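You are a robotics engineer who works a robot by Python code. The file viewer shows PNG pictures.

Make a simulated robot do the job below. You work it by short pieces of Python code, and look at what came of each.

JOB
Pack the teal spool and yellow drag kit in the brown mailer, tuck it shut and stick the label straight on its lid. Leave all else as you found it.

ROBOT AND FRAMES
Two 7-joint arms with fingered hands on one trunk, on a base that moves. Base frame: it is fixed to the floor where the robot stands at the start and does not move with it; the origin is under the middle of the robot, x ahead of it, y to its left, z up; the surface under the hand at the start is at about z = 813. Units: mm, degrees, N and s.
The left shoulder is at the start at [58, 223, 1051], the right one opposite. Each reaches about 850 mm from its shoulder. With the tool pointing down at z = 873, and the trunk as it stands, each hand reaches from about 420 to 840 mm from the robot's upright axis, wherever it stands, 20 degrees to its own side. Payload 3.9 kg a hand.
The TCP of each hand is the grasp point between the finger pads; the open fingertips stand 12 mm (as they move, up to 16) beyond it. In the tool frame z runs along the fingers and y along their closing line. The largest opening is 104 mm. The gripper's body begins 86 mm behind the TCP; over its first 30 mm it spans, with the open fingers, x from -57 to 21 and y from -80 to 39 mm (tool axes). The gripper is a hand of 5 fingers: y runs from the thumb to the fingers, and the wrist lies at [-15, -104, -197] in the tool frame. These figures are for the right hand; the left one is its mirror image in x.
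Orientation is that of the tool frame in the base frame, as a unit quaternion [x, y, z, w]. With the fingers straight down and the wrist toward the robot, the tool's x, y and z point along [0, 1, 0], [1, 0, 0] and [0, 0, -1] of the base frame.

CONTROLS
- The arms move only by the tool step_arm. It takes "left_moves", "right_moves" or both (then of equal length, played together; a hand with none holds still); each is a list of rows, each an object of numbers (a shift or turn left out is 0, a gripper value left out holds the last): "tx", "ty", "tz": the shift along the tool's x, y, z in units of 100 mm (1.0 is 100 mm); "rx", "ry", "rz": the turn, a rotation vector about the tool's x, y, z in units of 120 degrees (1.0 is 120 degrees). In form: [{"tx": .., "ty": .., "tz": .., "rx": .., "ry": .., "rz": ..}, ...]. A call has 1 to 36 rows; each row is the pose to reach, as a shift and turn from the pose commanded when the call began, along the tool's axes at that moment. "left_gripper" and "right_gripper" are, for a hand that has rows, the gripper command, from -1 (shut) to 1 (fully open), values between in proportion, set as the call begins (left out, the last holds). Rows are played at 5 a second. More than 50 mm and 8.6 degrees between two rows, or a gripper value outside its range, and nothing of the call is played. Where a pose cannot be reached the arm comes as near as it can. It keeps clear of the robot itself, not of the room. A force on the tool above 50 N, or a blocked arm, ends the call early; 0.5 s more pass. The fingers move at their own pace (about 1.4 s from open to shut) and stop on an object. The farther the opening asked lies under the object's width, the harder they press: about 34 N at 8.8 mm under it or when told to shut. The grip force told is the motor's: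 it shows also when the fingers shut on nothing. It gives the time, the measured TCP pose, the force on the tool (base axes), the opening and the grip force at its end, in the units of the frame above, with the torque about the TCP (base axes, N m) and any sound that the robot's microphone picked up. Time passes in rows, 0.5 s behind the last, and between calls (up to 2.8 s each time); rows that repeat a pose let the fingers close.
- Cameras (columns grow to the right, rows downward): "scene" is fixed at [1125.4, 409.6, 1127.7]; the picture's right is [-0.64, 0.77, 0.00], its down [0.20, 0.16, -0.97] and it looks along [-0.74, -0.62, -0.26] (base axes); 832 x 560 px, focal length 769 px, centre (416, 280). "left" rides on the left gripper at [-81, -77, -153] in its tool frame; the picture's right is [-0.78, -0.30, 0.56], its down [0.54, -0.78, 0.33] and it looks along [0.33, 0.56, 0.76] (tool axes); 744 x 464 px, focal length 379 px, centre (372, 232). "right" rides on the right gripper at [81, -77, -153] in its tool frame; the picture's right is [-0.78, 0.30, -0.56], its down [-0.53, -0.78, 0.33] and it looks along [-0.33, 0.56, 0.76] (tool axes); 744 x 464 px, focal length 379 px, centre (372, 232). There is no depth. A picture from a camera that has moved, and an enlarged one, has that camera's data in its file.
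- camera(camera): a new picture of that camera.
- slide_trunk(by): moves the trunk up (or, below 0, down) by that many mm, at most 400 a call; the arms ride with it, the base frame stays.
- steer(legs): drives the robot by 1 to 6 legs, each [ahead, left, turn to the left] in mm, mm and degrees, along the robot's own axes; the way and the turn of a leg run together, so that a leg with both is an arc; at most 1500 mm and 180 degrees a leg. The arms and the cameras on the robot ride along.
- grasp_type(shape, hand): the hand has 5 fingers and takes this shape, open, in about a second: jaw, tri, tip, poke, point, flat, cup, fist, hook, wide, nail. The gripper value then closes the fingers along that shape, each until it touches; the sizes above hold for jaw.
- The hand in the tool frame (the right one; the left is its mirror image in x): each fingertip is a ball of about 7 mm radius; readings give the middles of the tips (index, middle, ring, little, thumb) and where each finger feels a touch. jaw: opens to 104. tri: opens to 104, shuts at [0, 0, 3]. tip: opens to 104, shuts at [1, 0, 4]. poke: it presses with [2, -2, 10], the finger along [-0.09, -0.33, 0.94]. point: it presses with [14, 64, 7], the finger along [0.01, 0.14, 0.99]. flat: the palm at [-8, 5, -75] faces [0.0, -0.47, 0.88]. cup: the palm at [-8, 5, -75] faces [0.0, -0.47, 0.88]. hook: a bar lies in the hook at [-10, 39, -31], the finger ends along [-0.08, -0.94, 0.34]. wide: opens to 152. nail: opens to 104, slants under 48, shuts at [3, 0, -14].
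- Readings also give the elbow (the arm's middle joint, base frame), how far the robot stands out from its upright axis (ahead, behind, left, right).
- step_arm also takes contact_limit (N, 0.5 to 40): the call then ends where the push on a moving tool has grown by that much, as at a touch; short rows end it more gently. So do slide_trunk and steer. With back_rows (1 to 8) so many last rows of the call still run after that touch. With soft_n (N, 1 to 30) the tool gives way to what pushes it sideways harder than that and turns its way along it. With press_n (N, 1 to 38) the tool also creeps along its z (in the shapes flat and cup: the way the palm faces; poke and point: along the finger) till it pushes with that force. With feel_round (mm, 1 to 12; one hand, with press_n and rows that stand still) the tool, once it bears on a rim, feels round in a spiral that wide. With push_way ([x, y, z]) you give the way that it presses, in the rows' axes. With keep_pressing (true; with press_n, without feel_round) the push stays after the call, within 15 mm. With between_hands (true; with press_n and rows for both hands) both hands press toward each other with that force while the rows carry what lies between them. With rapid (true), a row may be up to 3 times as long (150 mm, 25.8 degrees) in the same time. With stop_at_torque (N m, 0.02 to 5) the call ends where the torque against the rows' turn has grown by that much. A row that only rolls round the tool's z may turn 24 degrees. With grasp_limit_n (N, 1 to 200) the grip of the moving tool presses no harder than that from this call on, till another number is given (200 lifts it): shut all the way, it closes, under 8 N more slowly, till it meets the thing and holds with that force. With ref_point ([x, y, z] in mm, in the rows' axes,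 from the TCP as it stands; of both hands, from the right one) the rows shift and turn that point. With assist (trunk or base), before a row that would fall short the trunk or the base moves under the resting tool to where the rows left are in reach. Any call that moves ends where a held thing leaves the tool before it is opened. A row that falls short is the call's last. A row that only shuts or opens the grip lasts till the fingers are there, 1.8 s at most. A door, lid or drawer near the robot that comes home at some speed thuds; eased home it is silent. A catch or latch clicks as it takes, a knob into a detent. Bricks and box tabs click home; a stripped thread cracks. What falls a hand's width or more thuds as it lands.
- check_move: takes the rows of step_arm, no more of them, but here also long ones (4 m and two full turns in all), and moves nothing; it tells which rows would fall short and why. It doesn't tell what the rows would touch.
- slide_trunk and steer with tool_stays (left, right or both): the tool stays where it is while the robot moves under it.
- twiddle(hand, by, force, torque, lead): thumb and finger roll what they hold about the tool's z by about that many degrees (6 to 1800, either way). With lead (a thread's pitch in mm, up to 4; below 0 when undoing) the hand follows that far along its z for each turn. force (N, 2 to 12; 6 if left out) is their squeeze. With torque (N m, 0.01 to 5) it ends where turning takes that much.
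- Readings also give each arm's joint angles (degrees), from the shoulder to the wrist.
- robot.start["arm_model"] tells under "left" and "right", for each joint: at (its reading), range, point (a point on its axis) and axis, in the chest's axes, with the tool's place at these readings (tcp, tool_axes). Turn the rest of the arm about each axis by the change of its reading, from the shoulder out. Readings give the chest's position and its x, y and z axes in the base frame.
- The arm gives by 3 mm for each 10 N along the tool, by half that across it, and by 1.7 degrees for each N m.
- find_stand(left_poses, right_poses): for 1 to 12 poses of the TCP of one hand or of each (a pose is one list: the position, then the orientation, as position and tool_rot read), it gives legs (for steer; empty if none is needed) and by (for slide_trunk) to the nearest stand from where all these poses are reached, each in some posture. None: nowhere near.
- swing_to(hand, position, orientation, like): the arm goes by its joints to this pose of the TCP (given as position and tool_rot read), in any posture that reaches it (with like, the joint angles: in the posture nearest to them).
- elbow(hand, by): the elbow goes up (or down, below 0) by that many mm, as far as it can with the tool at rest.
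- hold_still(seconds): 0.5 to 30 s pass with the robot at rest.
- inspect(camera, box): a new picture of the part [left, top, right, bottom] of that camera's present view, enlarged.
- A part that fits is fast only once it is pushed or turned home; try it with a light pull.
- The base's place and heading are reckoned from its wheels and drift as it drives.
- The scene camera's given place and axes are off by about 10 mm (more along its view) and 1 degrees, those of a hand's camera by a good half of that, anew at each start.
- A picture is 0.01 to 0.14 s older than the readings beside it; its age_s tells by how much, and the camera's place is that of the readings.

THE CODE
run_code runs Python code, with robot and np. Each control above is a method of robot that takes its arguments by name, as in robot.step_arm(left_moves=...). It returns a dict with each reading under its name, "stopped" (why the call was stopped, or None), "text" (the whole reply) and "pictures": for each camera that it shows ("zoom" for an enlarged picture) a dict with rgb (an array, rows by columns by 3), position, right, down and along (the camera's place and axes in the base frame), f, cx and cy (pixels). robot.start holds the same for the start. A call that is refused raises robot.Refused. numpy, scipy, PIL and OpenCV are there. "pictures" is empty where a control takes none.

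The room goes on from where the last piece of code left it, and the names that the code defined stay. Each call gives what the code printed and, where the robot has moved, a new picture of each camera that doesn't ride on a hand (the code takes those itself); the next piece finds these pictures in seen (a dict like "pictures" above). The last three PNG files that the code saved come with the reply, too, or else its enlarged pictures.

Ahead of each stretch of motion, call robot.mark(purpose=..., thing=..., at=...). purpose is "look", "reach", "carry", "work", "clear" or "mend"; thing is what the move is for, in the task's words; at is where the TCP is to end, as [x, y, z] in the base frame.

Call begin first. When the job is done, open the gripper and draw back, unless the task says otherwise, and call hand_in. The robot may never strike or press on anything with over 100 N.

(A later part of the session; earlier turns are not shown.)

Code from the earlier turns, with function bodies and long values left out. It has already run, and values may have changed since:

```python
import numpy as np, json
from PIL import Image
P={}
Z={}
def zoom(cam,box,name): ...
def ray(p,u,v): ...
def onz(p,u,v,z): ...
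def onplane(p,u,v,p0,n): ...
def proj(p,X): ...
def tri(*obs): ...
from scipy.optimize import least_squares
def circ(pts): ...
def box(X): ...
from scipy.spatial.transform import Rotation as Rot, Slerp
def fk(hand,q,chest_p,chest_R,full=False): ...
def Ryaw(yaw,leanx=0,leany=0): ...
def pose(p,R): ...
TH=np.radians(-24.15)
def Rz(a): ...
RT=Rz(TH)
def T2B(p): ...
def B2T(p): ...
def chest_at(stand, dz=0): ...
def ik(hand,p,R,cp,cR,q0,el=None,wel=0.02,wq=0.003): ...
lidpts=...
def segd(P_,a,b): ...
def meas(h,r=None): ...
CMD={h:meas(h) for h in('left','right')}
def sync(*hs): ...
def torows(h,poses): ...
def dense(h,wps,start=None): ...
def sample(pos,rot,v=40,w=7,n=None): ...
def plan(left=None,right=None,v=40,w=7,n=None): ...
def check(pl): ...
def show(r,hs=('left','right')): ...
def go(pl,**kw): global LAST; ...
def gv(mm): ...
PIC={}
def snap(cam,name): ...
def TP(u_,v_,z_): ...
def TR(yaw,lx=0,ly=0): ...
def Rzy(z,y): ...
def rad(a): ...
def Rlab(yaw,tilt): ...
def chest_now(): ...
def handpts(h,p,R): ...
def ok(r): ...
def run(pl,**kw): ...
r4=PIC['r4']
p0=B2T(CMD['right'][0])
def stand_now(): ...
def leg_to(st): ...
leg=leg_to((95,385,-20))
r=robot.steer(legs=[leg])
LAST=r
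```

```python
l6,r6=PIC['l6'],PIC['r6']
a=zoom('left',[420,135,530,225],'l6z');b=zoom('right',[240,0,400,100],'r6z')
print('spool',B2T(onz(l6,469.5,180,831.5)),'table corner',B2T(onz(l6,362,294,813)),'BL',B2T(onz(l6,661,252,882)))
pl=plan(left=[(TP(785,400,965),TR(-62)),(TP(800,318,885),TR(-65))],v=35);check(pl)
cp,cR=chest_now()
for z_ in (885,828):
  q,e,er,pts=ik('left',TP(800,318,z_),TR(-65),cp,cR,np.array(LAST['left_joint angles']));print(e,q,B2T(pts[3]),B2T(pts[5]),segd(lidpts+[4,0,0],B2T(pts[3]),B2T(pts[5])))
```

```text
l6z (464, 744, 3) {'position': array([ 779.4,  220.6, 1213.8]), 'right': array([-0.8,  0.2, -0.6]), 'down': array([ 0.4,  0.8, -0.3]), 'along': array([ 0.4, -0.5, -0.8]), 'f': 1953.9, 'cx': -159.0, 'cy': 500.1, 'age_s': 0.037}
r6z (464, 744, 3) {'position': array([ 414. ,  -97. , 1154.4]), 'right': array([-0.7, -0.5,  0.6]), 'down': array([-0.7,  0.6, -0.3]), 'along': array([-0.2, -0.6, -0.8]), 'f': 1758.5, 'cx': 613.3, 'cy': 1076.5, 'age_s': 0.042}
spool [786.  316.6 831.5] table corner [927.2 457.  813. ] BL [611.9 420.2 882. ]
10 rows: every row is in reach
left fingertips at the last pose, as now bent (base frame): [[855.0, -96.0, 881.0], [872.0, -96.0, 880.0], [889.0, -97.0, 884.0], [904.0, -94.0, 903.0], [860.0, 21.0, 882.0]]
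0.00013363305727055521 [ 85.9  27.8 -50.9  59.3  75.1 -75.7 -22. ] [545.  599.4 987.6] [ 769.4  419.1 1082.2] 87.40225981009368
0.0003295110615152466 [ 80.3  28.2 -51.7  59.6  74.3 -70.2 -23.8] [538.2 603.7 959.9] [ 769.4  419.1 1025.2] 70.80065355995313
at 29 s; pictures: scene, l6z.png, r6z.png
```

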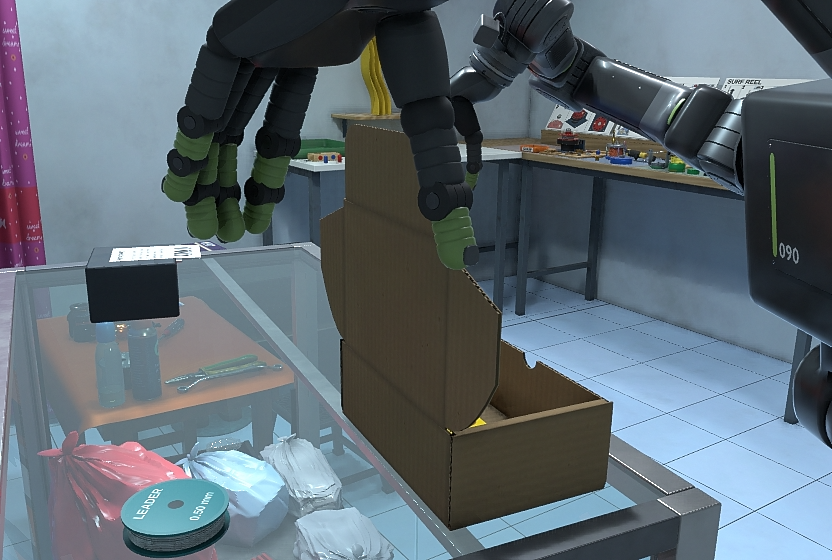

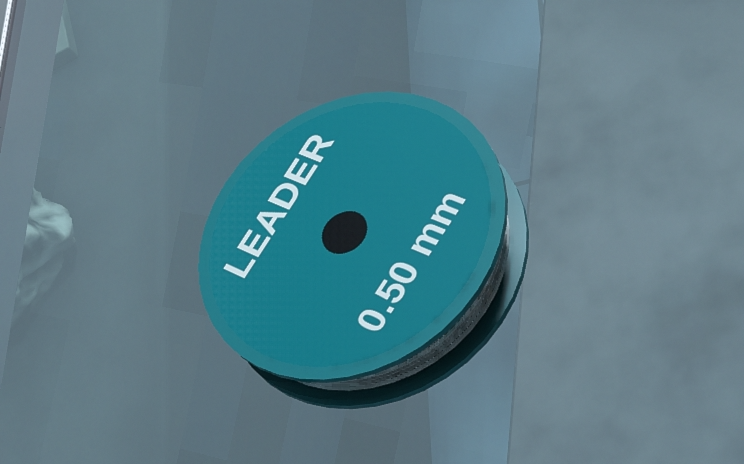

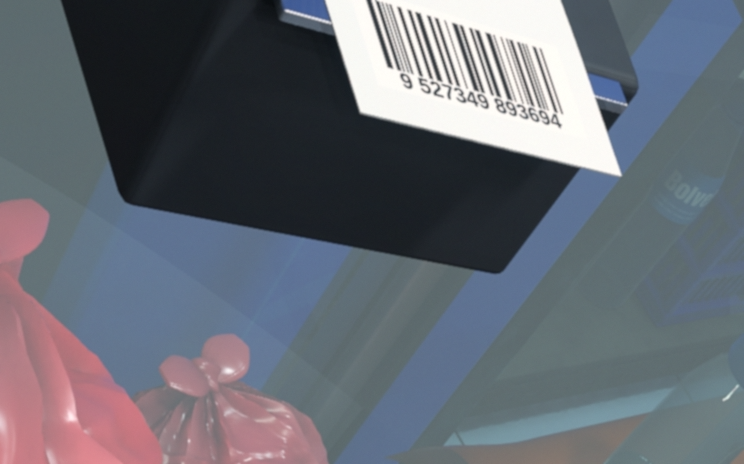

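```python
top=[(199,275),(215,205),(270,135),(330,101),(390,92),(450,105),(495,145),(505,200),(485,280),(420,350),(340,378),(270,372),(215,330)]
c,_=circ([onz(Z['l6z'],*q,831.5) for q in top]);SP=B2T([c[0],c[1],831.5]);print(SP,c[2],_)
robot.mark(purpose='reach',thing='teal spool',at=TP(SP[0],SP[1],828).tolist())
run(plan(left=[(TP(772,395,975),TR(-68)),(TP(SP[0]+2,SP[1],890),TR(-74))],v=32))
cp,cR=chest_now();pts=fk('left',LAST['left_joint angles'],cp,cR,True)[2];print('clear',segd(lidpts,B2T(pts[3]),B2T(pts[5])))
snap('left','l7')
```

```text
[785.3 317.  831.5] 36.08021406726623 0.7033505182923392
t 31.4 stopped: None
  left B [847.6 -32.  889. ] T [786.5 317.6 889. ] err [-0.5  0.8 -1. ] 0.3 F(T) [ 0.1 -0.9  0.4] gap 103.5 gf 0.1 
    q [85.4, 27.3, -47.9, 59.0, 78.1, -79.9, -30.9] elbT [541.4 596.8 985.3]
clear 89.65835684876507
at 31 s; pictures: scene, l7.png
```

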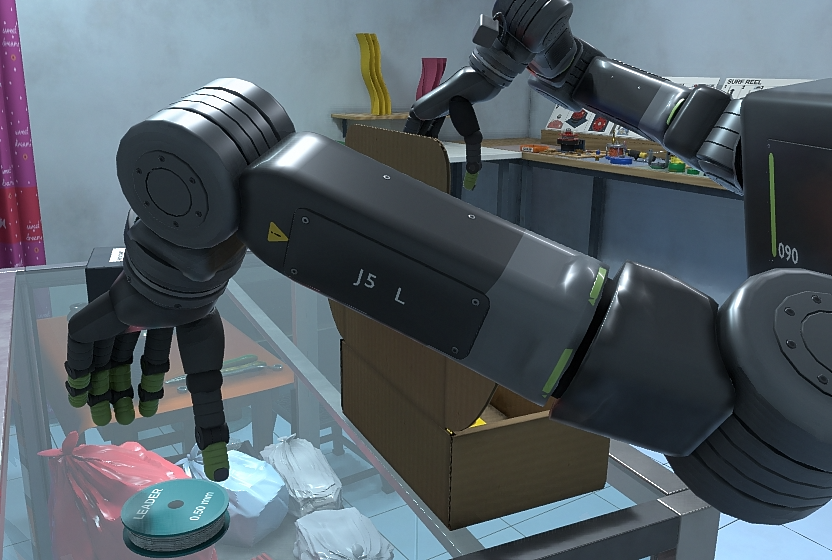

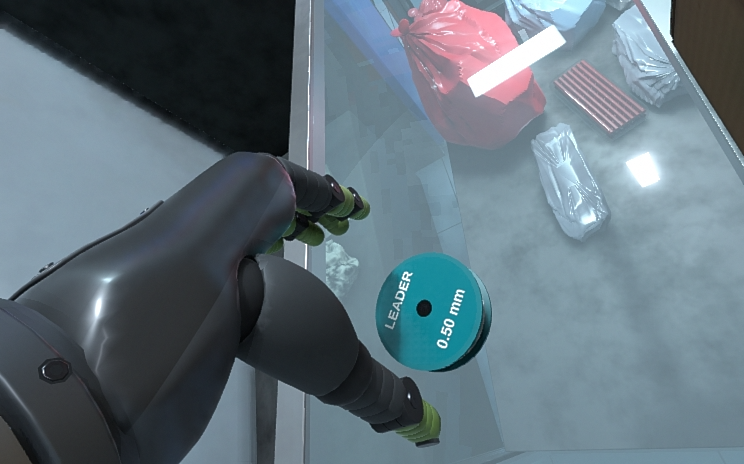

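```python
l7=PIC['l7']
X,e=tri((Z['l6z'],344.5,232),(l7,424,308.5));print(B2T(X),e,B2T(onz(l7,424,308.5,831.5)))
q,e,er,pts=ik('left',TP(786,317,828),TR(-74),cp,cR,np.array(LAST['left_joint angles']))
a5=pts[4]-pts[5];a5/=np.linalg.norm(a5);print(B2T(pts[3]),segd(lidpts+[-2,0,0],B2T(pts[5]+a5*310),B2T(pts[5])))
p,R=meas('left')
for f in LAST['left_fingertips']: print(proj(l7,p+R@np.array(f)),proj(seen['scene'],p+R@np.array(f)))
```

```text
[798.7 301.4 803.5] [0.8, 0.8] [786.4 309.  831.5]
[537.2 600.3 954.8] 81.82915008466367
[353.8 211.7] [160.6 403.7]
[332.6 227.2] [138.2 411.1]
[308.1 238.8] [115.2 412.7]
[266.4 246.6] [ 93.1 394.5]
[418.6 433. ] [229.6 459.4]
at 31 s; pictures: none, as the robot has not moved
```

```python
run(plan(left=[(TP(786,313,827.5),TR(-74))],v=25))
r=go({'left':[CMD['left']]},left_gripper=-1,grasp_limit_n=14);print(r['left_fingertips']);snap('left','l8')
```

```text
t 32.9 stopped: None
  left B [844.4 -36.4 826.1] T [785.4 312.3 826.1] err [-0.9 -0.4 -1.4] 0.3 F(T) [ 0.   0.4 -1. ] gap 103.5 gf 0.1 
    q [79.6, 27.3, -49.7, 59.1, 77.5, -73.5, -32.8] elbT [534.3 596.2 955. ]
t 34.9 stopped: None
  left B [844.2 -36.6 826.1] T [785.3 312.  826.1] err [-1.1 -0.6 -1.4] 0.2 F(T) [ 0.7  0.9 -0.4] gap 60.0 gf 13.8 
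    q [79.6, 27.3, -49.7, 59.1, 77.5, -73.5, -32.8] elbT [534.3 596.2 955. ]
  > left_mean force: [0.05, 0.07, 0.37]
  > left_touch: [[-5.8, 38.0, -6.0], [8.3, 34.0, 4.1], [24.7, 32.6, -4.6], -, [0.3, -34.6, -6.9]]
  > right_mean force: [0.16, -0.1, 0.42]
[[-5.2, 38.9, 3.8], [11.0, 38.1, 3.3], [27.6, 34.8, 0.3], [41.7, 34.6, -11.7], [0.0, -38.2, 2.7]]
at 35 s; pictures: scene, l8.png
```

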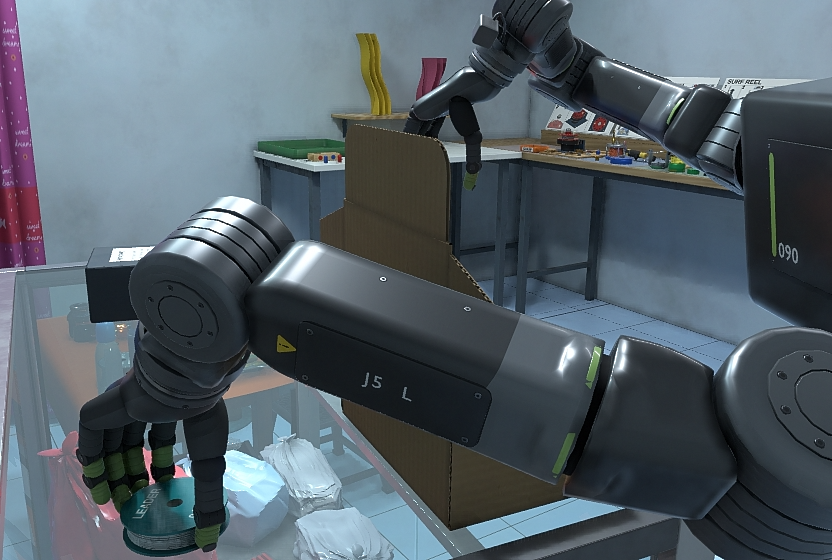

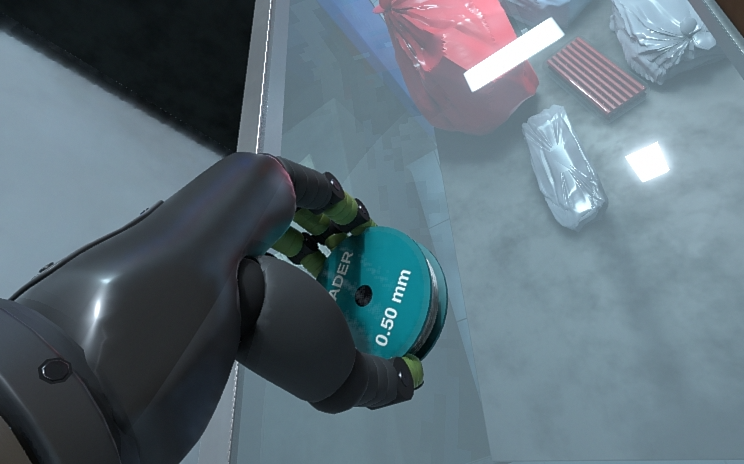

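```python
def Rtuck(ph): return Rzy([np.sin(rad(ph)),0,-np.cos(rad(ph))],[np.cos(rad(ph)),0,np.sin(rad(ph))])
def Rwing(h,ps):
    s=1 if h=='left' else -1
    return Rz(rad(s*ps))@Rzy([0,-s,0],[1,0,0])
tests={'spool':([537,296,848],Ryaw(-87)),'spool_up':([535,320,960],Ryaw(-80)),
'tuck20':([600,294,1055],Rtuck(20)),'tuck50':([583,294,1043],Rtuck(50)),'tuck80':([574,294,1022],Rtuck(80)),'tuck125':([580,294,975],Rtuck(75)),
'wing0':([612,430,965],Rwing('left',0)),'wing50':([583,417,965],Rwing('left',50)),'wing120':([550,348,965],Rwing('left',45))}
for stand,dz in [((-20,294,0),0),((30,294,0),0),((0,294,0),80)]:
  cp,cR=chest_at(stand,dz);print(stand,dz);q=np.array([90,50,-45,100,80,-95,-20.])
  for n,(p,R) in tests.items():
    sh=cp+cR@np.array([38,224,0])
    q,e,er,pts=ik('left',T2B(p),RT@R,cp,cR,q,el=sh+RT@np.array([120,280,-80]),wel=0.01);print('  ',n,f'{e:.0f}/{er:.0f}',q.round().astype(int).tolist(),'elbow',B2T(pts[3]).round(),'wrist',B2T(pts[5]).round())
```

```text
(-20, 294, 0) 0
   spool 0/0 [90, 22, -74, 75, 100, -69, -38] elbow [ 344.  622. 1002.] wrist [ 546.  401. 1045.]
   spool_up 0/0 [99, 25, -69, 78, 102, -77, -27] elbow [ 342.  638. 1054.] wrist [ 532.  426. 1157.]
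   tuck20 0/0 [105, 14, -69, 90, 41, -92, 65] elbow [ 356.  579. 1090.] wrist [ 434.  309. 1205.]
   tuck50 0/0 [92, 18, -74, 111, 0, -92, 75] elbow [ 351.  602. 1013.] wrist [ 365.  309. 1090.]
   tuck80 0/0 [77, 19, -83, 109, -48, -85, 86] elbow [327. 609. 929.] wrist [362. 309. 953.]
   tuck125 0/0 [74, 19, -85, 107, -46, -85, 88] elbow [321. 609. 915.] wrist [362. 309. 925.]
   wing0 0/0 [71, 51, -65, 84, 161, -23, 2] elbow [235. 761. 953.] wrist [508. 627. 950.]
   wing50 0/0 [73, 47, -78, 121, 161, 68, -2] elbow [250. 744. 946.] wrist [365. 464. 950.]
   wing120 0/0 [73, 39, -81, 124, 160, 74, -4] elbow [277. 710. 936.] wrist [337. 414. 950.]
(30, 294, 0) 0
   spool 0/0 [88, 27, -74, 90, 96, -68, -29] elbow [382. 650. 994.] wrist [ 546.  401. 1045.]
   spool_up 0/0 [97, 29, -68, 92, 100, -76, -18] elbow [ 380.  664. 1047.] wrist [ 532.  426. 1157.]
   tuck20 0/0 [106, 16, -69, 100, 42, -100, 71] elbow [ 404.  589. 1092.] wrist [ 434.  309. 1205.]
   tuck50 0/0 [92, 18, -75, 120, 0, -102, 75] elbow [ 402.  600. 1012.] wrist [ 365.  309. 1090.]
   tuck80 0/0 [74, 20, -84, 118, -50, -91, 80] elbow [372. 610. 918.] wrist [362. 309. 953.]
   tuck125 0/0 [71, 20, -86, 116, -49, -91, 83] elbow [364. 611. 903.] wrist [362. 309. 925.]
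   wing0 0/0 [65, 57, -60, 97, 158, -18, 5] elbow [249. 785. 949.] wrist [508. 627. 950.]
   wing50 0/0 [71, 50, -80, 130, 159, 75, -3] elbow [286. 756. 943.] wrist [365. 464. 950.]
   wing120 0/0 [71, 40, -83, 133, 157, 82, -6] elbow [319. 715. 928.] wrist [337. 414. 950.]
(0, 294, 0) 80
   spool 0/0 [82, 24, -78, 79, 96, -61, -39] elbow [ 351.  633. 1043.] wrist [ 546.  401. 1045.]
   spool_up 0/0 [91, 29, -72, 87, 96, -69, -25] elbow [ 350.  659. 1090.] wrist [ 532.  426. 1157.]
   tuck20 0/0 [96, 16, -73, 99, 33, -93, 72] elbow [ 376.  593. 1118.] wrist [ 434.  309. 1205.]
   tuck50 0/0 [82, 19, -80, 114, -11, -93, 79] elbow [ 358.  608. 1038.] wrist [ 365.  309. 1090.]
   tuck80 0/0 [68, 20, -89, 106, -58, -87, 92] elbow [326. 610. 966.] wrist [362. 309. 953.]
   tuck125 0/0 [66, 19, -90, 103, -56, -86, 95] elbow [319. 608. 954.] wrist [362. 309. 925.]
   wing0 0/0 [70, 52, -78, 83, 14, 25, 147] elbow [ 248.  764. 1026.] wrist [508. 627. 950.]
   wing50 0/0 [43, 41, -58, 117, -35, -59, 171] elbow [208. 722. 922.] wrist [365. 464. 950.]
   wing120 0/0 [48, 36, -69, 120, -37, -65, 171] elbow [234. 697. 920.] wrist [337. 414. 950.]
at 35 s; pictures: none, as the robot has not moved
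```

```python
robot.mark(purpose='carry',thing='teal spool',at=TP(538,296,848).tolist())
r=run(plan(left=[(TP(786,322,890),TR(-74)),(TP(760,420,1010),TR(-76)),(TP(705,485,1050),TR(-80))],v=38))
if r and not r['stopped']:
    leg=leg_to((0,292,0));print(leg)
    r=robot.steer(legs=[leg]);LAST=r;sync();show(r);print(stand_now(),r['stands out'])
    snap('left','l9');snap('right','r9')
```

```text
t 37.3 stopped: None
  left B [ 843.5  154.3 1048.6] T [ 706.5  485.9 1048.6] err [ 1.8  0.2 -1.4] 0.3 F(T) [ 0.5  0.2 -0.3] gap 58.1 gf 14.1 
    q [93.6, 48.7, -37.7, 77.1, 94.6, -103.9, -28.7] elbT [ 516.4  714.5 1042. ]
  > left_touch: [[-4.9, 37.0, -6.4], [8.3, 35.3, 7.8], [25.6, 30.4, -4.6], -, [0.6, -35.1, -6.3]]
[-74.1, -100.2, 20.1]
t 39.2 stopped: None
  left B [ 741.1  330.8 1049.8] T [ 540.9  605.1 1049.8] err [0. 0. 0.] 0.0 F(T) [ 0.5 -0.4  0.1] gap 58.1 gf 13.8 
    q [93.5, 48.7, -37.6, 77.3, 94.7, -103.7, -28.6] elbT [ 288.   753.6 1042.2]
  right B [ 404.5 -159.8 1002.2] T [ 434.5   19.7 1002.2] err [0. 0. 0.] 0.0 F(T) [-0.4 -0.3 -0.3] gap 64.5 gf 0.1 
    q [129.0, 61.3, -90.8, 127.2, 78.7, -104.3, 90.8] elbT [ 209.9 -204.5 1132.8]
  > left_touch: [[-4.9, 37.4, -6.2], [9.0, 34.9, 6.8], [25.0, 30.2, -4.6], -, [0.5, -34.6, -6.5]]
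[  1.8 298.9  -0.2] [610.0, 424.0, 537.0, 564.0]
at 39 s; pictures: scene, l9.png, r9.png
```

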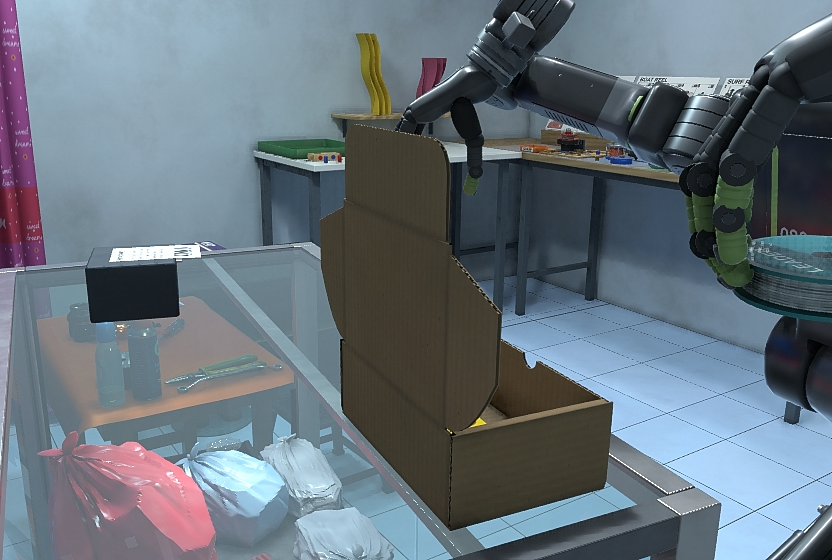

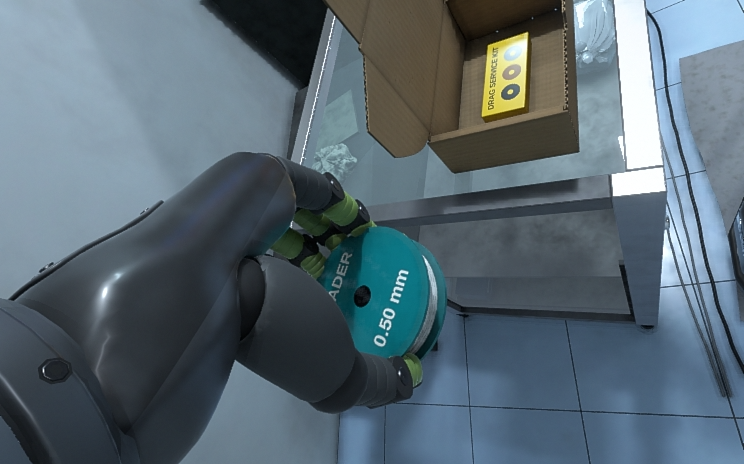

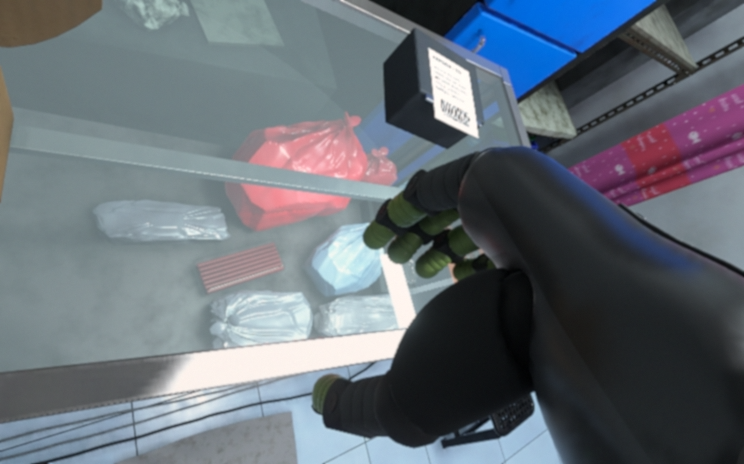

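```python
zoom('left',[330,0,690,220],'l9z');zoom('right',[370,20,530,160],'r9z');zoom('scene',[400,300,640,540],'s9z')
```

```text
l9z (464, 744, 3) {'position': array([ 653.8,  398.5, 1201.6]), 'right': array([-0.8,  0.2, -0.6]), 'down': array([ 0.4,  0.8, -0.3]), 'along': array([ 0.4, -0.5, -0.8]), 'f': 783.3, 'cx': 86.8, 'cy': 479.5, 'age_s': 0.015}
r9z (464, 744, 3) {'position': array([ 427.2,  -51.5, 1156.8]), 'right': array([-0.5, -0.7,  0.6]), 'down': array([-0.9,  0.3, -0.3]), 'along': array([ 0. , -0.6, -0.8]), 'f': 1256.1, 'cx': 113.5, 'cy': 702.6, 'age_s': 0.019}
s9z (560, 832, 3) {'position': array([1125.4,  409.6, 1127.7]), 'right': array([-0.6,  0.8,  0. ]), 'down': array([ 0.2,  0.2, -1. ]), 'along': array([-0.7, -0.6, -0.3]), 'f': 1795.0, 'cx': 173.3, 'cy': -46.7, 'age_s': 0.015}
at 39 s; pictures: l9z.png, r9z.png, s9z.png
```

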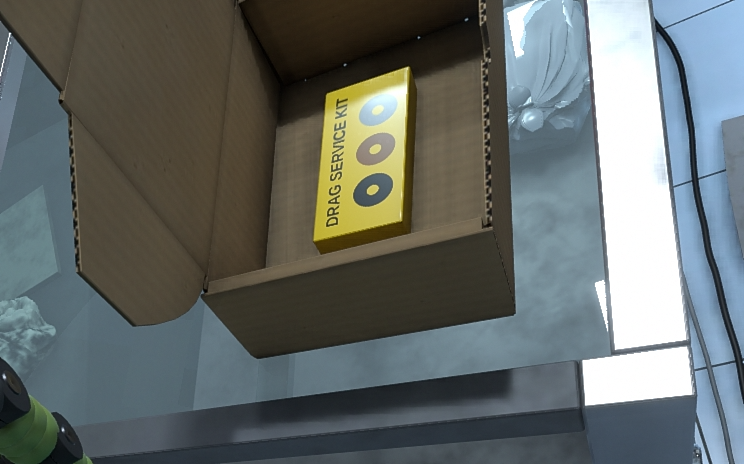

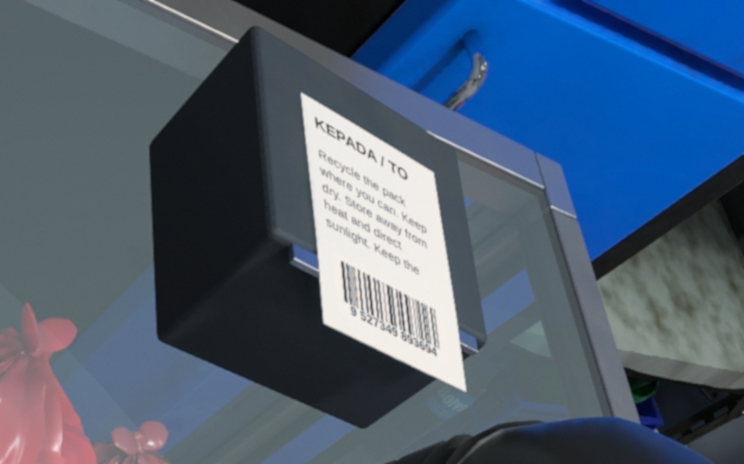

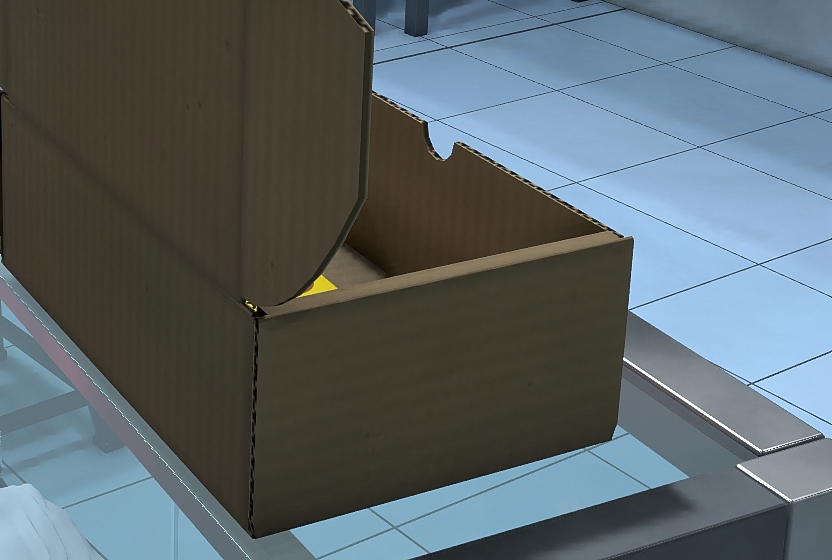

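```python
def mark(p,pts,name,col=(255,0,0),base=None):
    import cv2
    im=np.ascontiguousarray(p['rgb'] if base is None else base).copy()
    for X in pts:
        q=proj(p,X);cv2.drawMarker(im,(int(round(q[0])),int(round(q[1]))),col,cv2.MARKER_CROSS,9,1)
    Image.fromarray(im).save(name+'.png');return im
def tips(h,r=None):
    r=r or LAST;p,R=meas(h,r);return [p+R@np.array(f) for f in r[h+'_fingertips']]
z=zoom('right',[280,180,520,440],'r9f');mark(z,tips('right'),'r9f')
print([proj(z,X) for X in tips('right')])
z=zoom('scene',[80,225,230,330],'s9d')
z=zoom('scene',[660,120,832,330],'s9f');mark(z,tips('left'),'s9f');print([proj(z,X) for X in tips('left')])
```

```text
r9f (464, 744, 3) {'position': array([ 427.2,  -51.5, 1156.8]), 'right': array([-0.5, -0.7,  0.6]), 'down': array([-0.9,  0.3, -0.3]), 'along': array([ 0. , -0.6, -0.8]), 'f': 676.4, 'cx': 322.0, 'cy': 92.8, 'age_s': 0.019}
[array([334.9, 102. ]), array([375.9, 130.5]), array([419. , 154.8]), array([483.4, 164.7]), array([265.4, 366.9])]
s9d (560, 832, 3) {'position': array([1125.4,  409.6, 1127.7]), 'right': array([-0.6,  0.8,  0. ]), 'down': array([ 0.2,  0.2, -1. ]), 'along': array([-0.7, -0.6, -0.3]), 'f': 4102.9, 'cx': 1808.0, 'cy': 293.3, 'age_s': 0.015}
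s9f (560, 832, 3) {'position': array([1125.4,  409.6, 1127.7]), 'right': array([-0.6,  0.8,  0. ]), 'down': array([ 0.2,  0.2, -1. ]), 'along': array([-0.7, -0.6, -0.3]), 'f': 2051.4, 'cx': -277.3, 'cy': 426.7, 'age_s': 0.015}
[array([584.1, 340.1]), array([557.6, 356.2]), array([561.9, 357.3]), array([554.2, 300.8]), array([1060.7,  395.4])]
at 39 s; pictures: r9f.png, s9d.png, s9f.png
```

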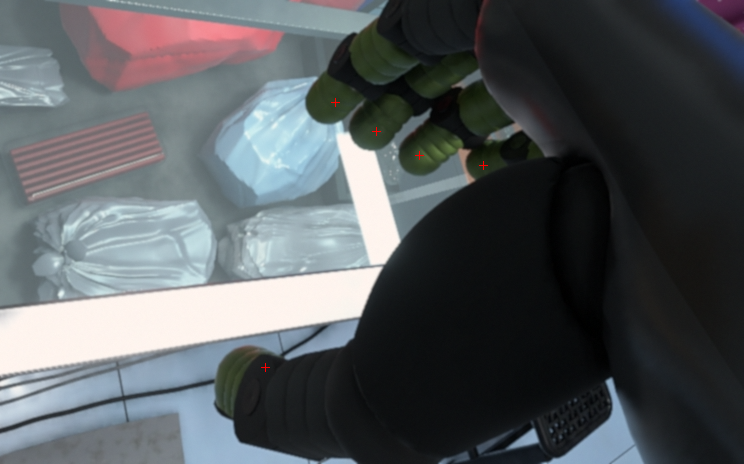

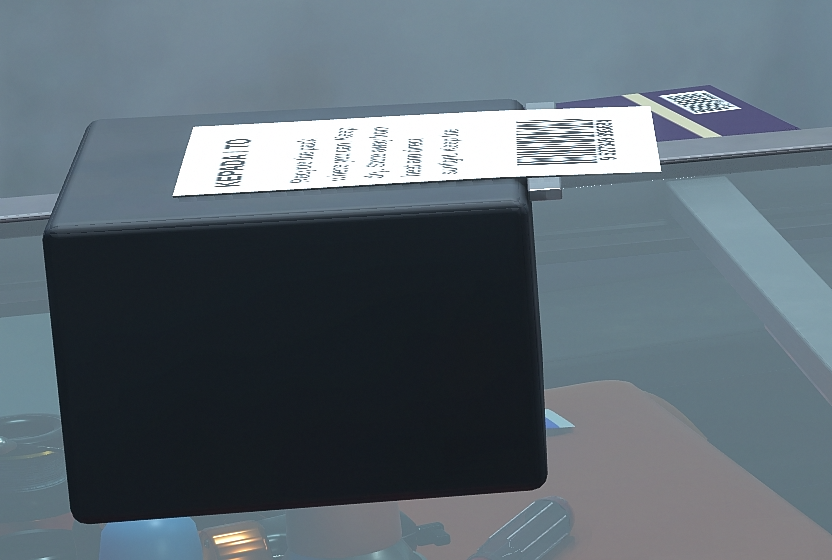

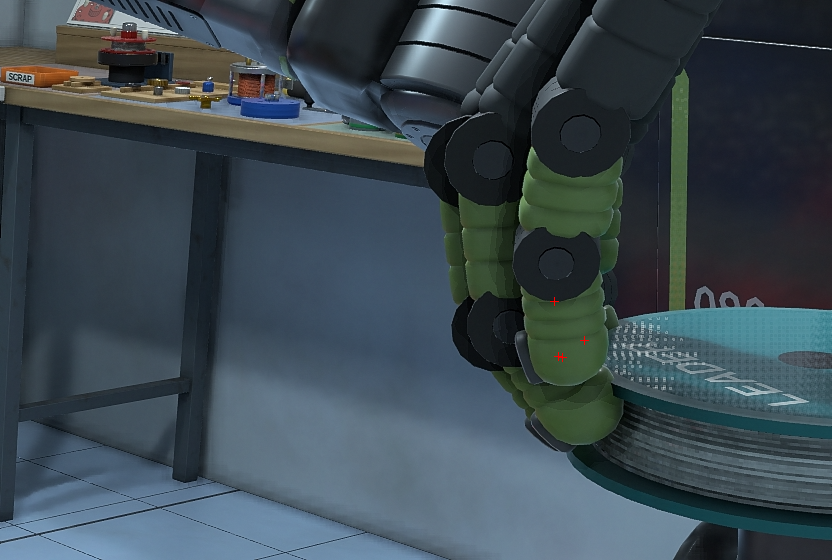

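```python
ALL={**Z,**PIC,'S0':P['scene'],'L0':P['left'],'R0':P['right']}
# picture: (camera, stance, boxstate, {point:pixel})
OBS={
'z1':('s',0,'A',dict(BLb=(262,534),BLt=(267,316),FLt=(641,237),FLb=(622,437),BRb=(13,260),BRt=(9,91),notch=(452,158),wm=(374,197),wt=(381,29))),
'z2':('s',0,'A',dict(lidL=(506,341),wt=(631,517),wr=(506,369),wtR=(174,278),lidR=(234,226))),
'zleft':('l',0,'A',dict(BLt=(158,186),FLt=(149,413),BRt=(597,55),FRt=(689,378),notch=(362,402),FRb=(669,413))),
'z3':('l',0,'A',dict(lidL=(218,191),wt=(147,305),wm=(227,368),wr=(228,208))),
'l1z':('l',0,'A',dict(BLt=(188,192),FLt=(342,300),notch=(519,159),FLb=(374,363),FRb=(696,73),wt=(36,148),wm=(80,201),wr=(96,22))),
'r3z':('r',0,'A',dict(BRt=(349,199),FRt=(136,422),FRb=(136,438),wtR=(554,164),wmR=(480,217))),
's9z':('s',2,'B',dict(BLb=(252,538),BLt=(257,319),FLt=(633,237),FLb=(613,440),BRb=(3,262),BRt=(1,93),notch=(443,160),wm=(364,197),wt=(371,31))),
'l9z':('l',2,'B',dict(BLt=(202,297),FLt=(494,228),BLb=(257,358),FLb=(515,315),wt=(78,272),wm=(136,326),wr=(70,113),lidL=(61,100))),
'r9z':('r',2,'',dict(LA=(301,93),LB=(434,172),LC=(467,392),LD=(323,323))),
'r6z':('r',1,'',dict(LD=(360,113),LC=(622,176))),
's9d':('s',2,'',dict(LA=(173,196),LB=(193,126),LC=(651,106),LD=(661,171))),
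'zr':('r',0,'',dict(LD=(482,334),K1=(66,85),K2=(310,112),K4=(74,213),Kc=(206,176))),
'r1z':('r',0,'',dict(K1=(254,58),K2=(596,263),K4=(146,243),Kc=(391,284))),
's1z':('s',0,'',dict(K1=(521,463),K2=(265,450),K4=(559,430),Kc=(419,434))),
'zsp':('s',0,'',dict(SP=(420,252))),'l6z':('l',1,'',dict(SP=(344.5,232))),'l7':('l',1,'',dict(SP=(424,308.5)))}
def unproj_fixed(p,q,dist): o,d=ray(p,*q);return o+d*dist
Rr1=Rot.from_quat([0.493,0.87,-0.002,0.001]).as_matrix();pr1=np.array([564.0,-341.6,897.5])
tp=tips('right');tl=tips('left')
FIX=[('r9f','r',2,2,tp[0],(331,100)),('r9f','r',2,2,tp[1],(373,128)),('r9f','r',2,2,tp[2],(422,153)),
('s1z','s',0,0,pr1+Rr1@[-0.7,-45.2,2.9],(457,272)),('s1z','s',0,0,pr1+Rr1@[6.5,44.1,4.2],(389,332)),('s1z','s',0,0,pr1+Rr1@[-10.7,43.5,3.3],(348,329)),
('s9f','s',2,2,tl[3],(567,347)),('s9f','s',2,2,tl[2],(580,405)),
('L0','l',0,0,np.array([546.0,113.2,1010.7])+Rot.from_quat([0.706,0.708,0,-0.001]).as_matrix()@[-6.1,58.6,3.5],(359,208)),
('L0','l',0,0,np.array([546.0,113.2,1010.7])+Rot.from_quat([0.706,0.708,0,-0.001]).as_matrix()@[11.1,59.1,4.2],(336,223)),
('L0','l',0,0,np.array([546.0,113.2,1010.7])+Rot.from_quat([0.706,0.708,0,-0.001]).as_matrix()@[27.7,60.1,0.7],(311,234))]
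free=['LA','LB','LC','LD','K1','K2','K4','Kc','SP']
x0=dict(cs=np.zeros(6),cl=np.zeros(6),cr=np.zeros(6),o0=np.zeros(3),o1=np.zeros(3),A=np.array([612,294,0.]),B=np.array([616,294,0.]),
 dims=np.array([109,140,69,813,12,97,136,161,105,58,129,-2.]),LA=TP(800,-185,885),LB=TP(790,-245,885),LC=TP(690,-225,885),LD=TP(700,-165,885),K1=np.array([557,-279,831.]),K2=np.array([615,-377,831.]),K4=np.array([513,-305,831.]),Kc=np.array([557,-345,831.]),SP=TP(787,313,832))
for k in OBS:
    if OBS[k][0]!='s': x0['n_'+k]=np.zeros(3)
keys=list(x0);sz=[len(x0[k]) for k in keys]
def unpack(x): return dict(zip(keys,np.split(x,np.cumsum(sz)[:-1])))
def boxpt(n,d):
    hw,D,H,z0,nd,lw,L,ww,s1,s2,s3,la=d;t=z0+H
    return np.array(dict(BLb=(0,hw,z0),BLt=(0,hw,t),FLt=(-D,hw,t),FLb=(-D,hw,z0),BRb=(0,-hw,z0),BRt=(0,-hw,t),FRt=(-D,-hw,t),FRb=(-D,-hw,z0),notch=(-D+1.5,0,t-nd),lidL=(la,lw,t+L),lidR=(la,-lw,t+L),wt=(la,ww,t+s1),wtR=(la,-ww,t+s1),wm=(la,ww,t+s2),wmR=(la,-ww,t+s2),wr=(la,lw+2,t+s3))[n],float)
PIV={0:np.zeros(3),1:TP(90,377,0),2:TP(2,299,0)}
def corr(p,dc,od=None,piv=None,nz=None):
    Rc=np.c_[p['right'],p['down'],p['along']];o=p['position']+Rc@dc[:3];Rc=Rc@Rot.from_rotvec(rad(dc[3:])).as_matrix()
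    if nz is not None: Rc=Rc@Rot.from_rotvec(rad(nz)).as_matrix()
    if od is not None: Ro=Rz(rad(od[2]));o=piv+Ro@(o-piv)+[od[0],od[1],0];Rc=Ro@Rc
    q=dict(p);q.update(position=o,right=Rc[:,0],down=Rc[:,1],along=Rc[:,2]);return q
def res(x,verbose=False):
    V=unpack(x);out=[]
    def cam(k,c,st): return corr(ALL[k],V['c'+c],V.get('o%d'%st) if c!='s' else None,PIV[st],V.get('n_'+k))
    for k,(c,st,bs,ob) in OBS.items():
        p=cam(k,c,st);sc=p['f']/(769 if c=='s' else 379)
        for n,q in ob.items():
            X=V[n] if n in free else T2B(np.r_[V[bs][:2],0]+Rz(rad(V[bs][2]))@boxpt(n,V['dims']))
            e=(proj(p,X)-q)/sc/(1.0 if n in free else 1.6);out+=list(e)
            if verbose and np.abs(e).max()>1.5: print('   ',k,n,e)
    for k,c,st,st2,X,q in FIX:
        p=cam(k,c,st);od=V.get('o%d'%st2)
        if od is not None: X=PIV[st2]+Rz(rad(od[2]))@(X-PIV[st2])+[od[0],od[1],0]
        e=(proj(p,X)-q)/(p['f']/(769 if c=='s' else 379))/(2.5 if k!='s9f' else 5);out+=list(e)
        if verbose: print('  fix',k,e)
    out+=list(V['cs']/[8,8,15,1,1,1])+list(V['cl']/[4,4,8,.6,.6,.6])+list(V['cr']/[4,4,8,.6,.6,.6])+list(V['o0']/[8,8,.6])+list(V['o1']/[5,5,.4])
    for k in keys:
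        if k.startswith('n_'): out+=list(V[k]/0.2)
    out+=[(V['dims'][3]-813)/1.5,(V['SP'][2]-832)/1.5,(V['K1'][2]-V['K2'][2])*2,(V['K1'][2]-V['K4'][2])*2,(V['K1'][2]-V['Kc'][2])*2,V['LA'][2]-V['LB'][2],V['LC'][2]-V['LD'][2]]
    return np.array(out)
s=least_squares(res,np.concatenate([x0[k] for k in keys]),loss='soft_l1');V=unpack(s.x);res(s.x,True)
np.set_printoptions(precision=2)
for k in keys:
    if not k.startswith('n_'): print(k,B2T(V[k]) if k in free else V[k])
print(s.cost,len(s.fun))
```

```text
zleft notch [ 2.2 -0.2]
    l1z FLt [0.4 2.1]
    r3z FRt [2.3 0.4]
  fix r9f [-0.5 -0.5]
  fix r9f [-0.1  0.1]
  fix r9f [-0.8  0.3]
  fix s1z [-0.6 -0.4]
  fix s1z [-0.3 -0.5]
  fix s1z [-0.3 -0.8]
  fix s9f [ 0.6 -0.7]
  fix s9f [ 0.1 -0.7]
  fix L0 [ 0.  -0.3]
  fix L0 [0.6 0.1]
  fix L0 [0.7 0.3]
cs [ 2.77 -8.3  15.61 -0.51  0.09 -0.56]
cl [-0.61  2.26 -1.16  0.85 -0.18 -0.29]
cr [ 2.02  1.77 13.22  0.1   0.   -0.06]
o0 [-3.37 -1.79  0.  ]
o1 [0.91 0.49 0.09]
A [610.45 290.54  -0.23]
B [613.97 290.68  -0.1 ]
dims [107.86 138.71  73.48 814.13  11.98  95.94 133.23 159.87 104.43  58.23
 126.25  -1.34]
LA [ 782.72 -213.65  888.82]
LB [ 771.53 -288.52  888.91]
LC [ 659.14 -271.11  887.97]
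LD [ 670.51 -195.96  887.91]
K1 [624.67 -32.45 833.34]
K2 [713.6  -93.92 833.32]
K4 [597.32 -72.29 833.24]
Kc [651.33 -89.53 833.29]
SP [788.52 309.9  831.23]
23.877336164254093 246
at 39 s; pictures: none, as the robot has not moved
```

```python
np.set_printoptions(precision=1)
CAL={'scene':V['cs'].copy(),'left':V['cl'].copy(),'right':V['cr'].copy()}
def C(p,cam): return corr(p,CAL[cam])
def snap(cam,name):
    p=C(robot.camera(camera=cam)['pictures'][cam],cam);PIC[name]=p;Image.fromarray(p['rgb']).save(name+'.png');return p
def zoom(cam,box,name):
    z=C(robot.inspect(camera=cam,box=box)['pictures']['zoom'],cam);Z[name]=z;Image.fromarray(z['rgb']).save(name+'.png');return z
def onzT(p,u_,v_,z_): return B2T(onz(p,u_,v_,z_))
def triT(*o): X,e=tri(*o);return B2T(X),e
c9=C(ALL['l9z'],'left')
kk=np.array([onzT(c9,*q,836) for q in[(327,95),(410,67),(401,221),(314,241)]]);print(kk,kk.mean(0))
# spool centre in the left tool frame
p,R=meas('left');l9=C(ALL['l9'],'left');X=onz(l9,362.5,296,p[2]+6);print('spool in tool',R.T@(X-p))
pl=plan(left=[(TP(530,430,1015),TR(-85)),(TP(535,310,945),TR(-87)),(TP(538,291,900),TR(-87))],v=38);check(pl)
cp,cR=chest_now()
for z_ in(900,850):
  q,e,er,pts=ik('left',TP(538,291,z_),TR(-87),cp,cR,np.array(LAST['left_joint angles']));print(q,B2T(pts[3]),B2T(pts[5]))
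```

```text
[[571.6 233.2 836. ]
 [522.8 234.5 836. ]
 [526.7 341.6 836. ]
 [574.6 340.2 836. ]] [548.9 287.4 836. ]
spool in tool [ 2.6  2.9 -6. ]
12 rows: every row is in reach
left fingertips at the last pose, as now bent (base frame): [[592.0, 13.0, 895.0], [608.0, 7.0, 895.0], [625.0, 4.0, 899.0], [638.0, -1.0, 911.0], [624.0, 80.0, 896.0]]
[ 85.9  19.7 -58.8  81.   90.9 -81.4 -30.3] [367.8 612.3 983.8] [ 547.5  396.1 1097.2]
[ 80.6  20.3 -60.   81.7  87.8 -77.8 -32.7] [359.4 615.5 955.6] [ 547.5  396.2 1047.2]
at 39 s; pictures: scene
```

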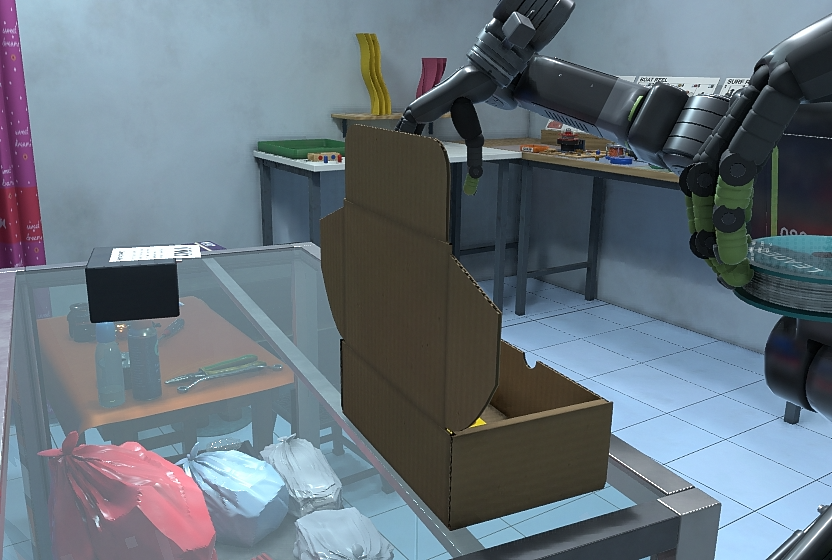

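```python
Rs=TR(-87,0,3)
run(plan(left=[(TP(530,430,1015),TR(-85,0,2)),(TP(536,310,945),Rs),(TP(540,291,895),Rs)],v=38))
snap('left','l10');print(LAST['left_touch'])
```

```text
t 42.9 stopped: None
  left B [612.5  43.9 895.3] T [540.9 290.6 895.3] err [ 0.7 -0.7  0.3] 0.2 F(T) [0.2 0.2 0.3] gap 58.0 gf 14.0 
    q [81.4, 18.4, -52.5, 83.8, 83.7, -84.5, -30.4] elbT [366.6 605.5 961.4]
  > left_touch: [[-4.5, 36.2, -5.3], [8.6, 35.4, 7.1], [25.3, 31.1, -4.6], -, [-0.1, -34.8, -5.8]]
[[-4.5, 36.2, -5.3], [8.6, 35.4, 7.1], [25.3, 31.1, -4.6], None, [-0.1, -34.8, -5.8]]
at 43 s; pictures: scene, l10.png
```

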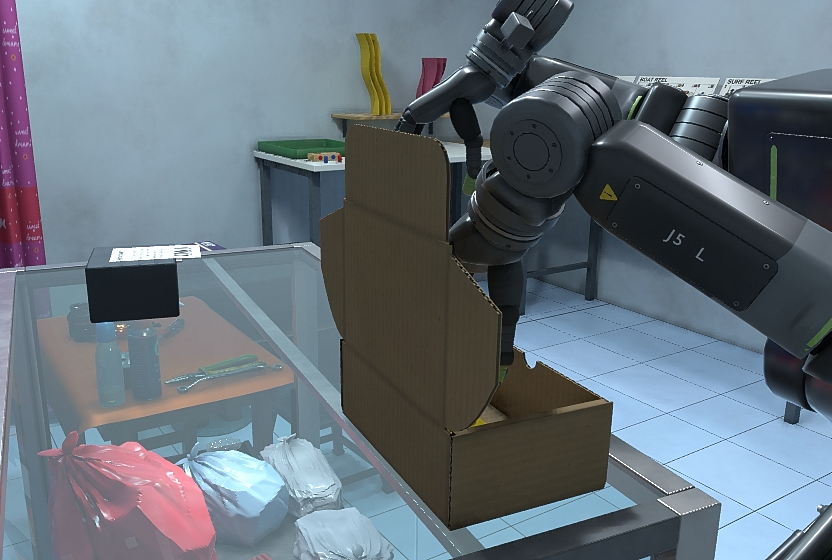

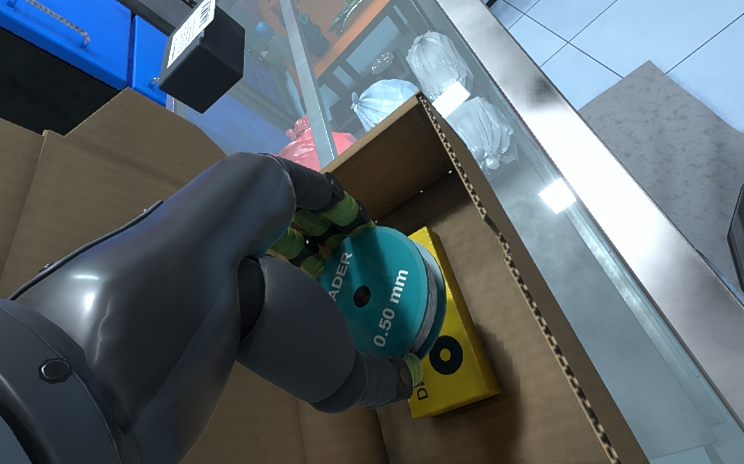

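```python
l10=PIC['l10'];print([onzT(l10,*q,836) for q in[(412,417),(491,392),(427,227)]],onzT(l10,420,93,887.5))
run(plan(left=[(TP(542,291,858),Rs)],v=25))
r=run(plan(left=[(TP(542,291,843),Rs)],v=4),contact_limit=2.5);snap('left','l11')
```

```text
[array([572.7, 337.1, 836. ]), array([522.6, 339.7, 836. ]), array([520.3, 232.6, 836. ])] [474.7 182.3 887.5]
t 43.9 stopped: None
  left B [614.9  44.1 856.3] T [543.  291.8 856.3] err [ 1.3  0.3 -1.7] 0.2 F(T) [ 0.6  0.1 -0.3] gap 58.0 gf 13.4 
    q [77.6, 18.8, -53.6, 83.6, 81.7, -81.6, -32.8] elbT [357.2 607.5 942.3]
  > left_touch: [[-4.8, 37.0, -5.6], [7.9, 35.0, 7.3], [24.2, 31.1, -4.4], -, [-0.4, -35.2, -6.1]]
t 45.5 stopped: stopped in row 6 (left hand): the force on the tool changed by as much as was asked; the commanded pose now lies on the row's line, as far along as the tool got
  left B [614.7  42.8 848.7] T [543.4 290.5 848.7] err [0. 0. 0.] 0.0 F(T) [ 0.7 -0.1  0.7] gap 58.8 gf 14.2 
    q [76.5, 18.9, -53.7, 83.7, 81.1, -80.8, -33.3] elbT [352.1 608.5 936.6]
  > left_touch: [[-4.9, 36.8, -4.0], [8.7, 34.6, 7.1], [25.2, 30.1, -5.6], -, [0.1, -34.5, -6.0]]
at 45 s; pictures: scene, l11.png
```

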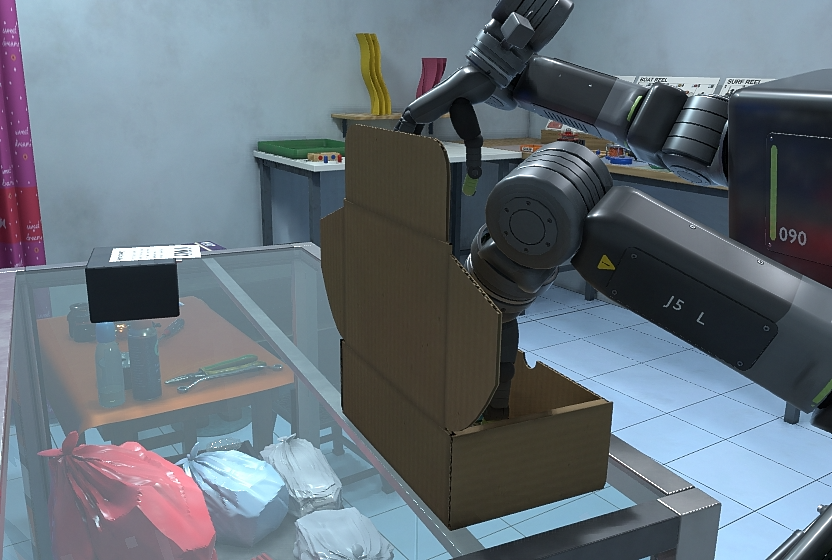

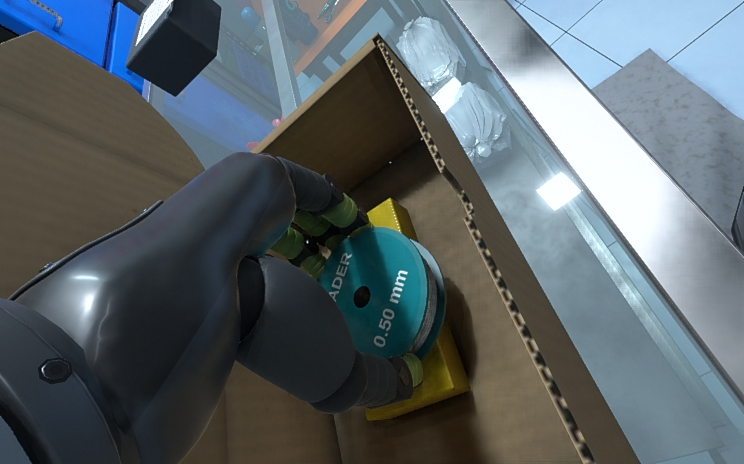

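```python
CMD['left']=(CMD['left'][0],Rs)
UB=RT@np.array([1.,0,0]);VB=RT@np.array([0,1.,0])
cz2=C(ALL['z2'],'scene')
for q in [(262,37),(360,54),(465,72),(495,110),(500,335),(238,222)]: print(q,B2T(onplane(cz2,*q,TP(609,0,0),UB)))
robot.mark(purpose='clear',thing='teal spool',at=TP(530,293,960).tolist())
go({'left':[CMD['left']]},left_gripper=gv(92))
p0=B2T(CMD['left'][0])
run(plan(left=[(TP(p0[0]-2,p0[1],890),Rs),(TP(530,293,950),TR(-80,0,3))],v=35))
snap('left','l12')
pl=plan(left=[(TP(515,293,1040),RT@Rz(rad(-35))@Rtuck(10)),(TP(545,291,1100),RT@Rz(rad(-8))@Rtuck(18)),(TP(594,291,1102),RT@Rtuck(20))],v=38);check(pl)
```

```text
(262, 37) [ 609.   219.1 1086.8]
(360, 54) [ 609.   295.3 1087. ]
(465, 72) [ 609.   361.1 1087.2]
(495, 110) [ 609.   377.9 1079.1]
(500, 335) [ 609.   383.3 1021.6]
(238, 222) [ 609.   195.3 1022.9]
t 47.2 stopped: None
  left B [616.   43.5 847.8] T [544.3 291.7 847.8] err [ 1.3  0.7 -0.9] 0.2 F(T) [ 0.6 -0.5 -1. ] gap 94.8 gf 0.0 
    q [76.6, 18.9, -53.8, 83.7, 81.1, -80.9, -33.4] elbT [352.1 608.5 936.6]
  > left_mean force: [0.24, 0.26, 0.61]
  > right_mean force: [0.08, -0.07, -0.15]
t 48.6 stopped: None
  left B [604.   49.8 947.5] T [530.8 292.6 947.5] err [ 0.5 -0.7 -2.5] 0.3 F(T) [-0.1 -0.1  0. ] gap 94.8 gf 0.0 
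    q [85.7, 18.6, -50.1, 88.0, 82.3, -87.8, -18.6] elbT [365.3 605.6 984.3]
14 rows: every row is in reach
left fingertips at the last pose, as now bent (base frame): [[706.0, -4.0, 1115.0], [712.0, 12.0, 1116.0], [719.0, 28.0, 1120.0], [718.0, 45.0, 1136.0], [616.0, 43.0, 1081.0]]
at 49 s; pictures: scene, l12.png
```

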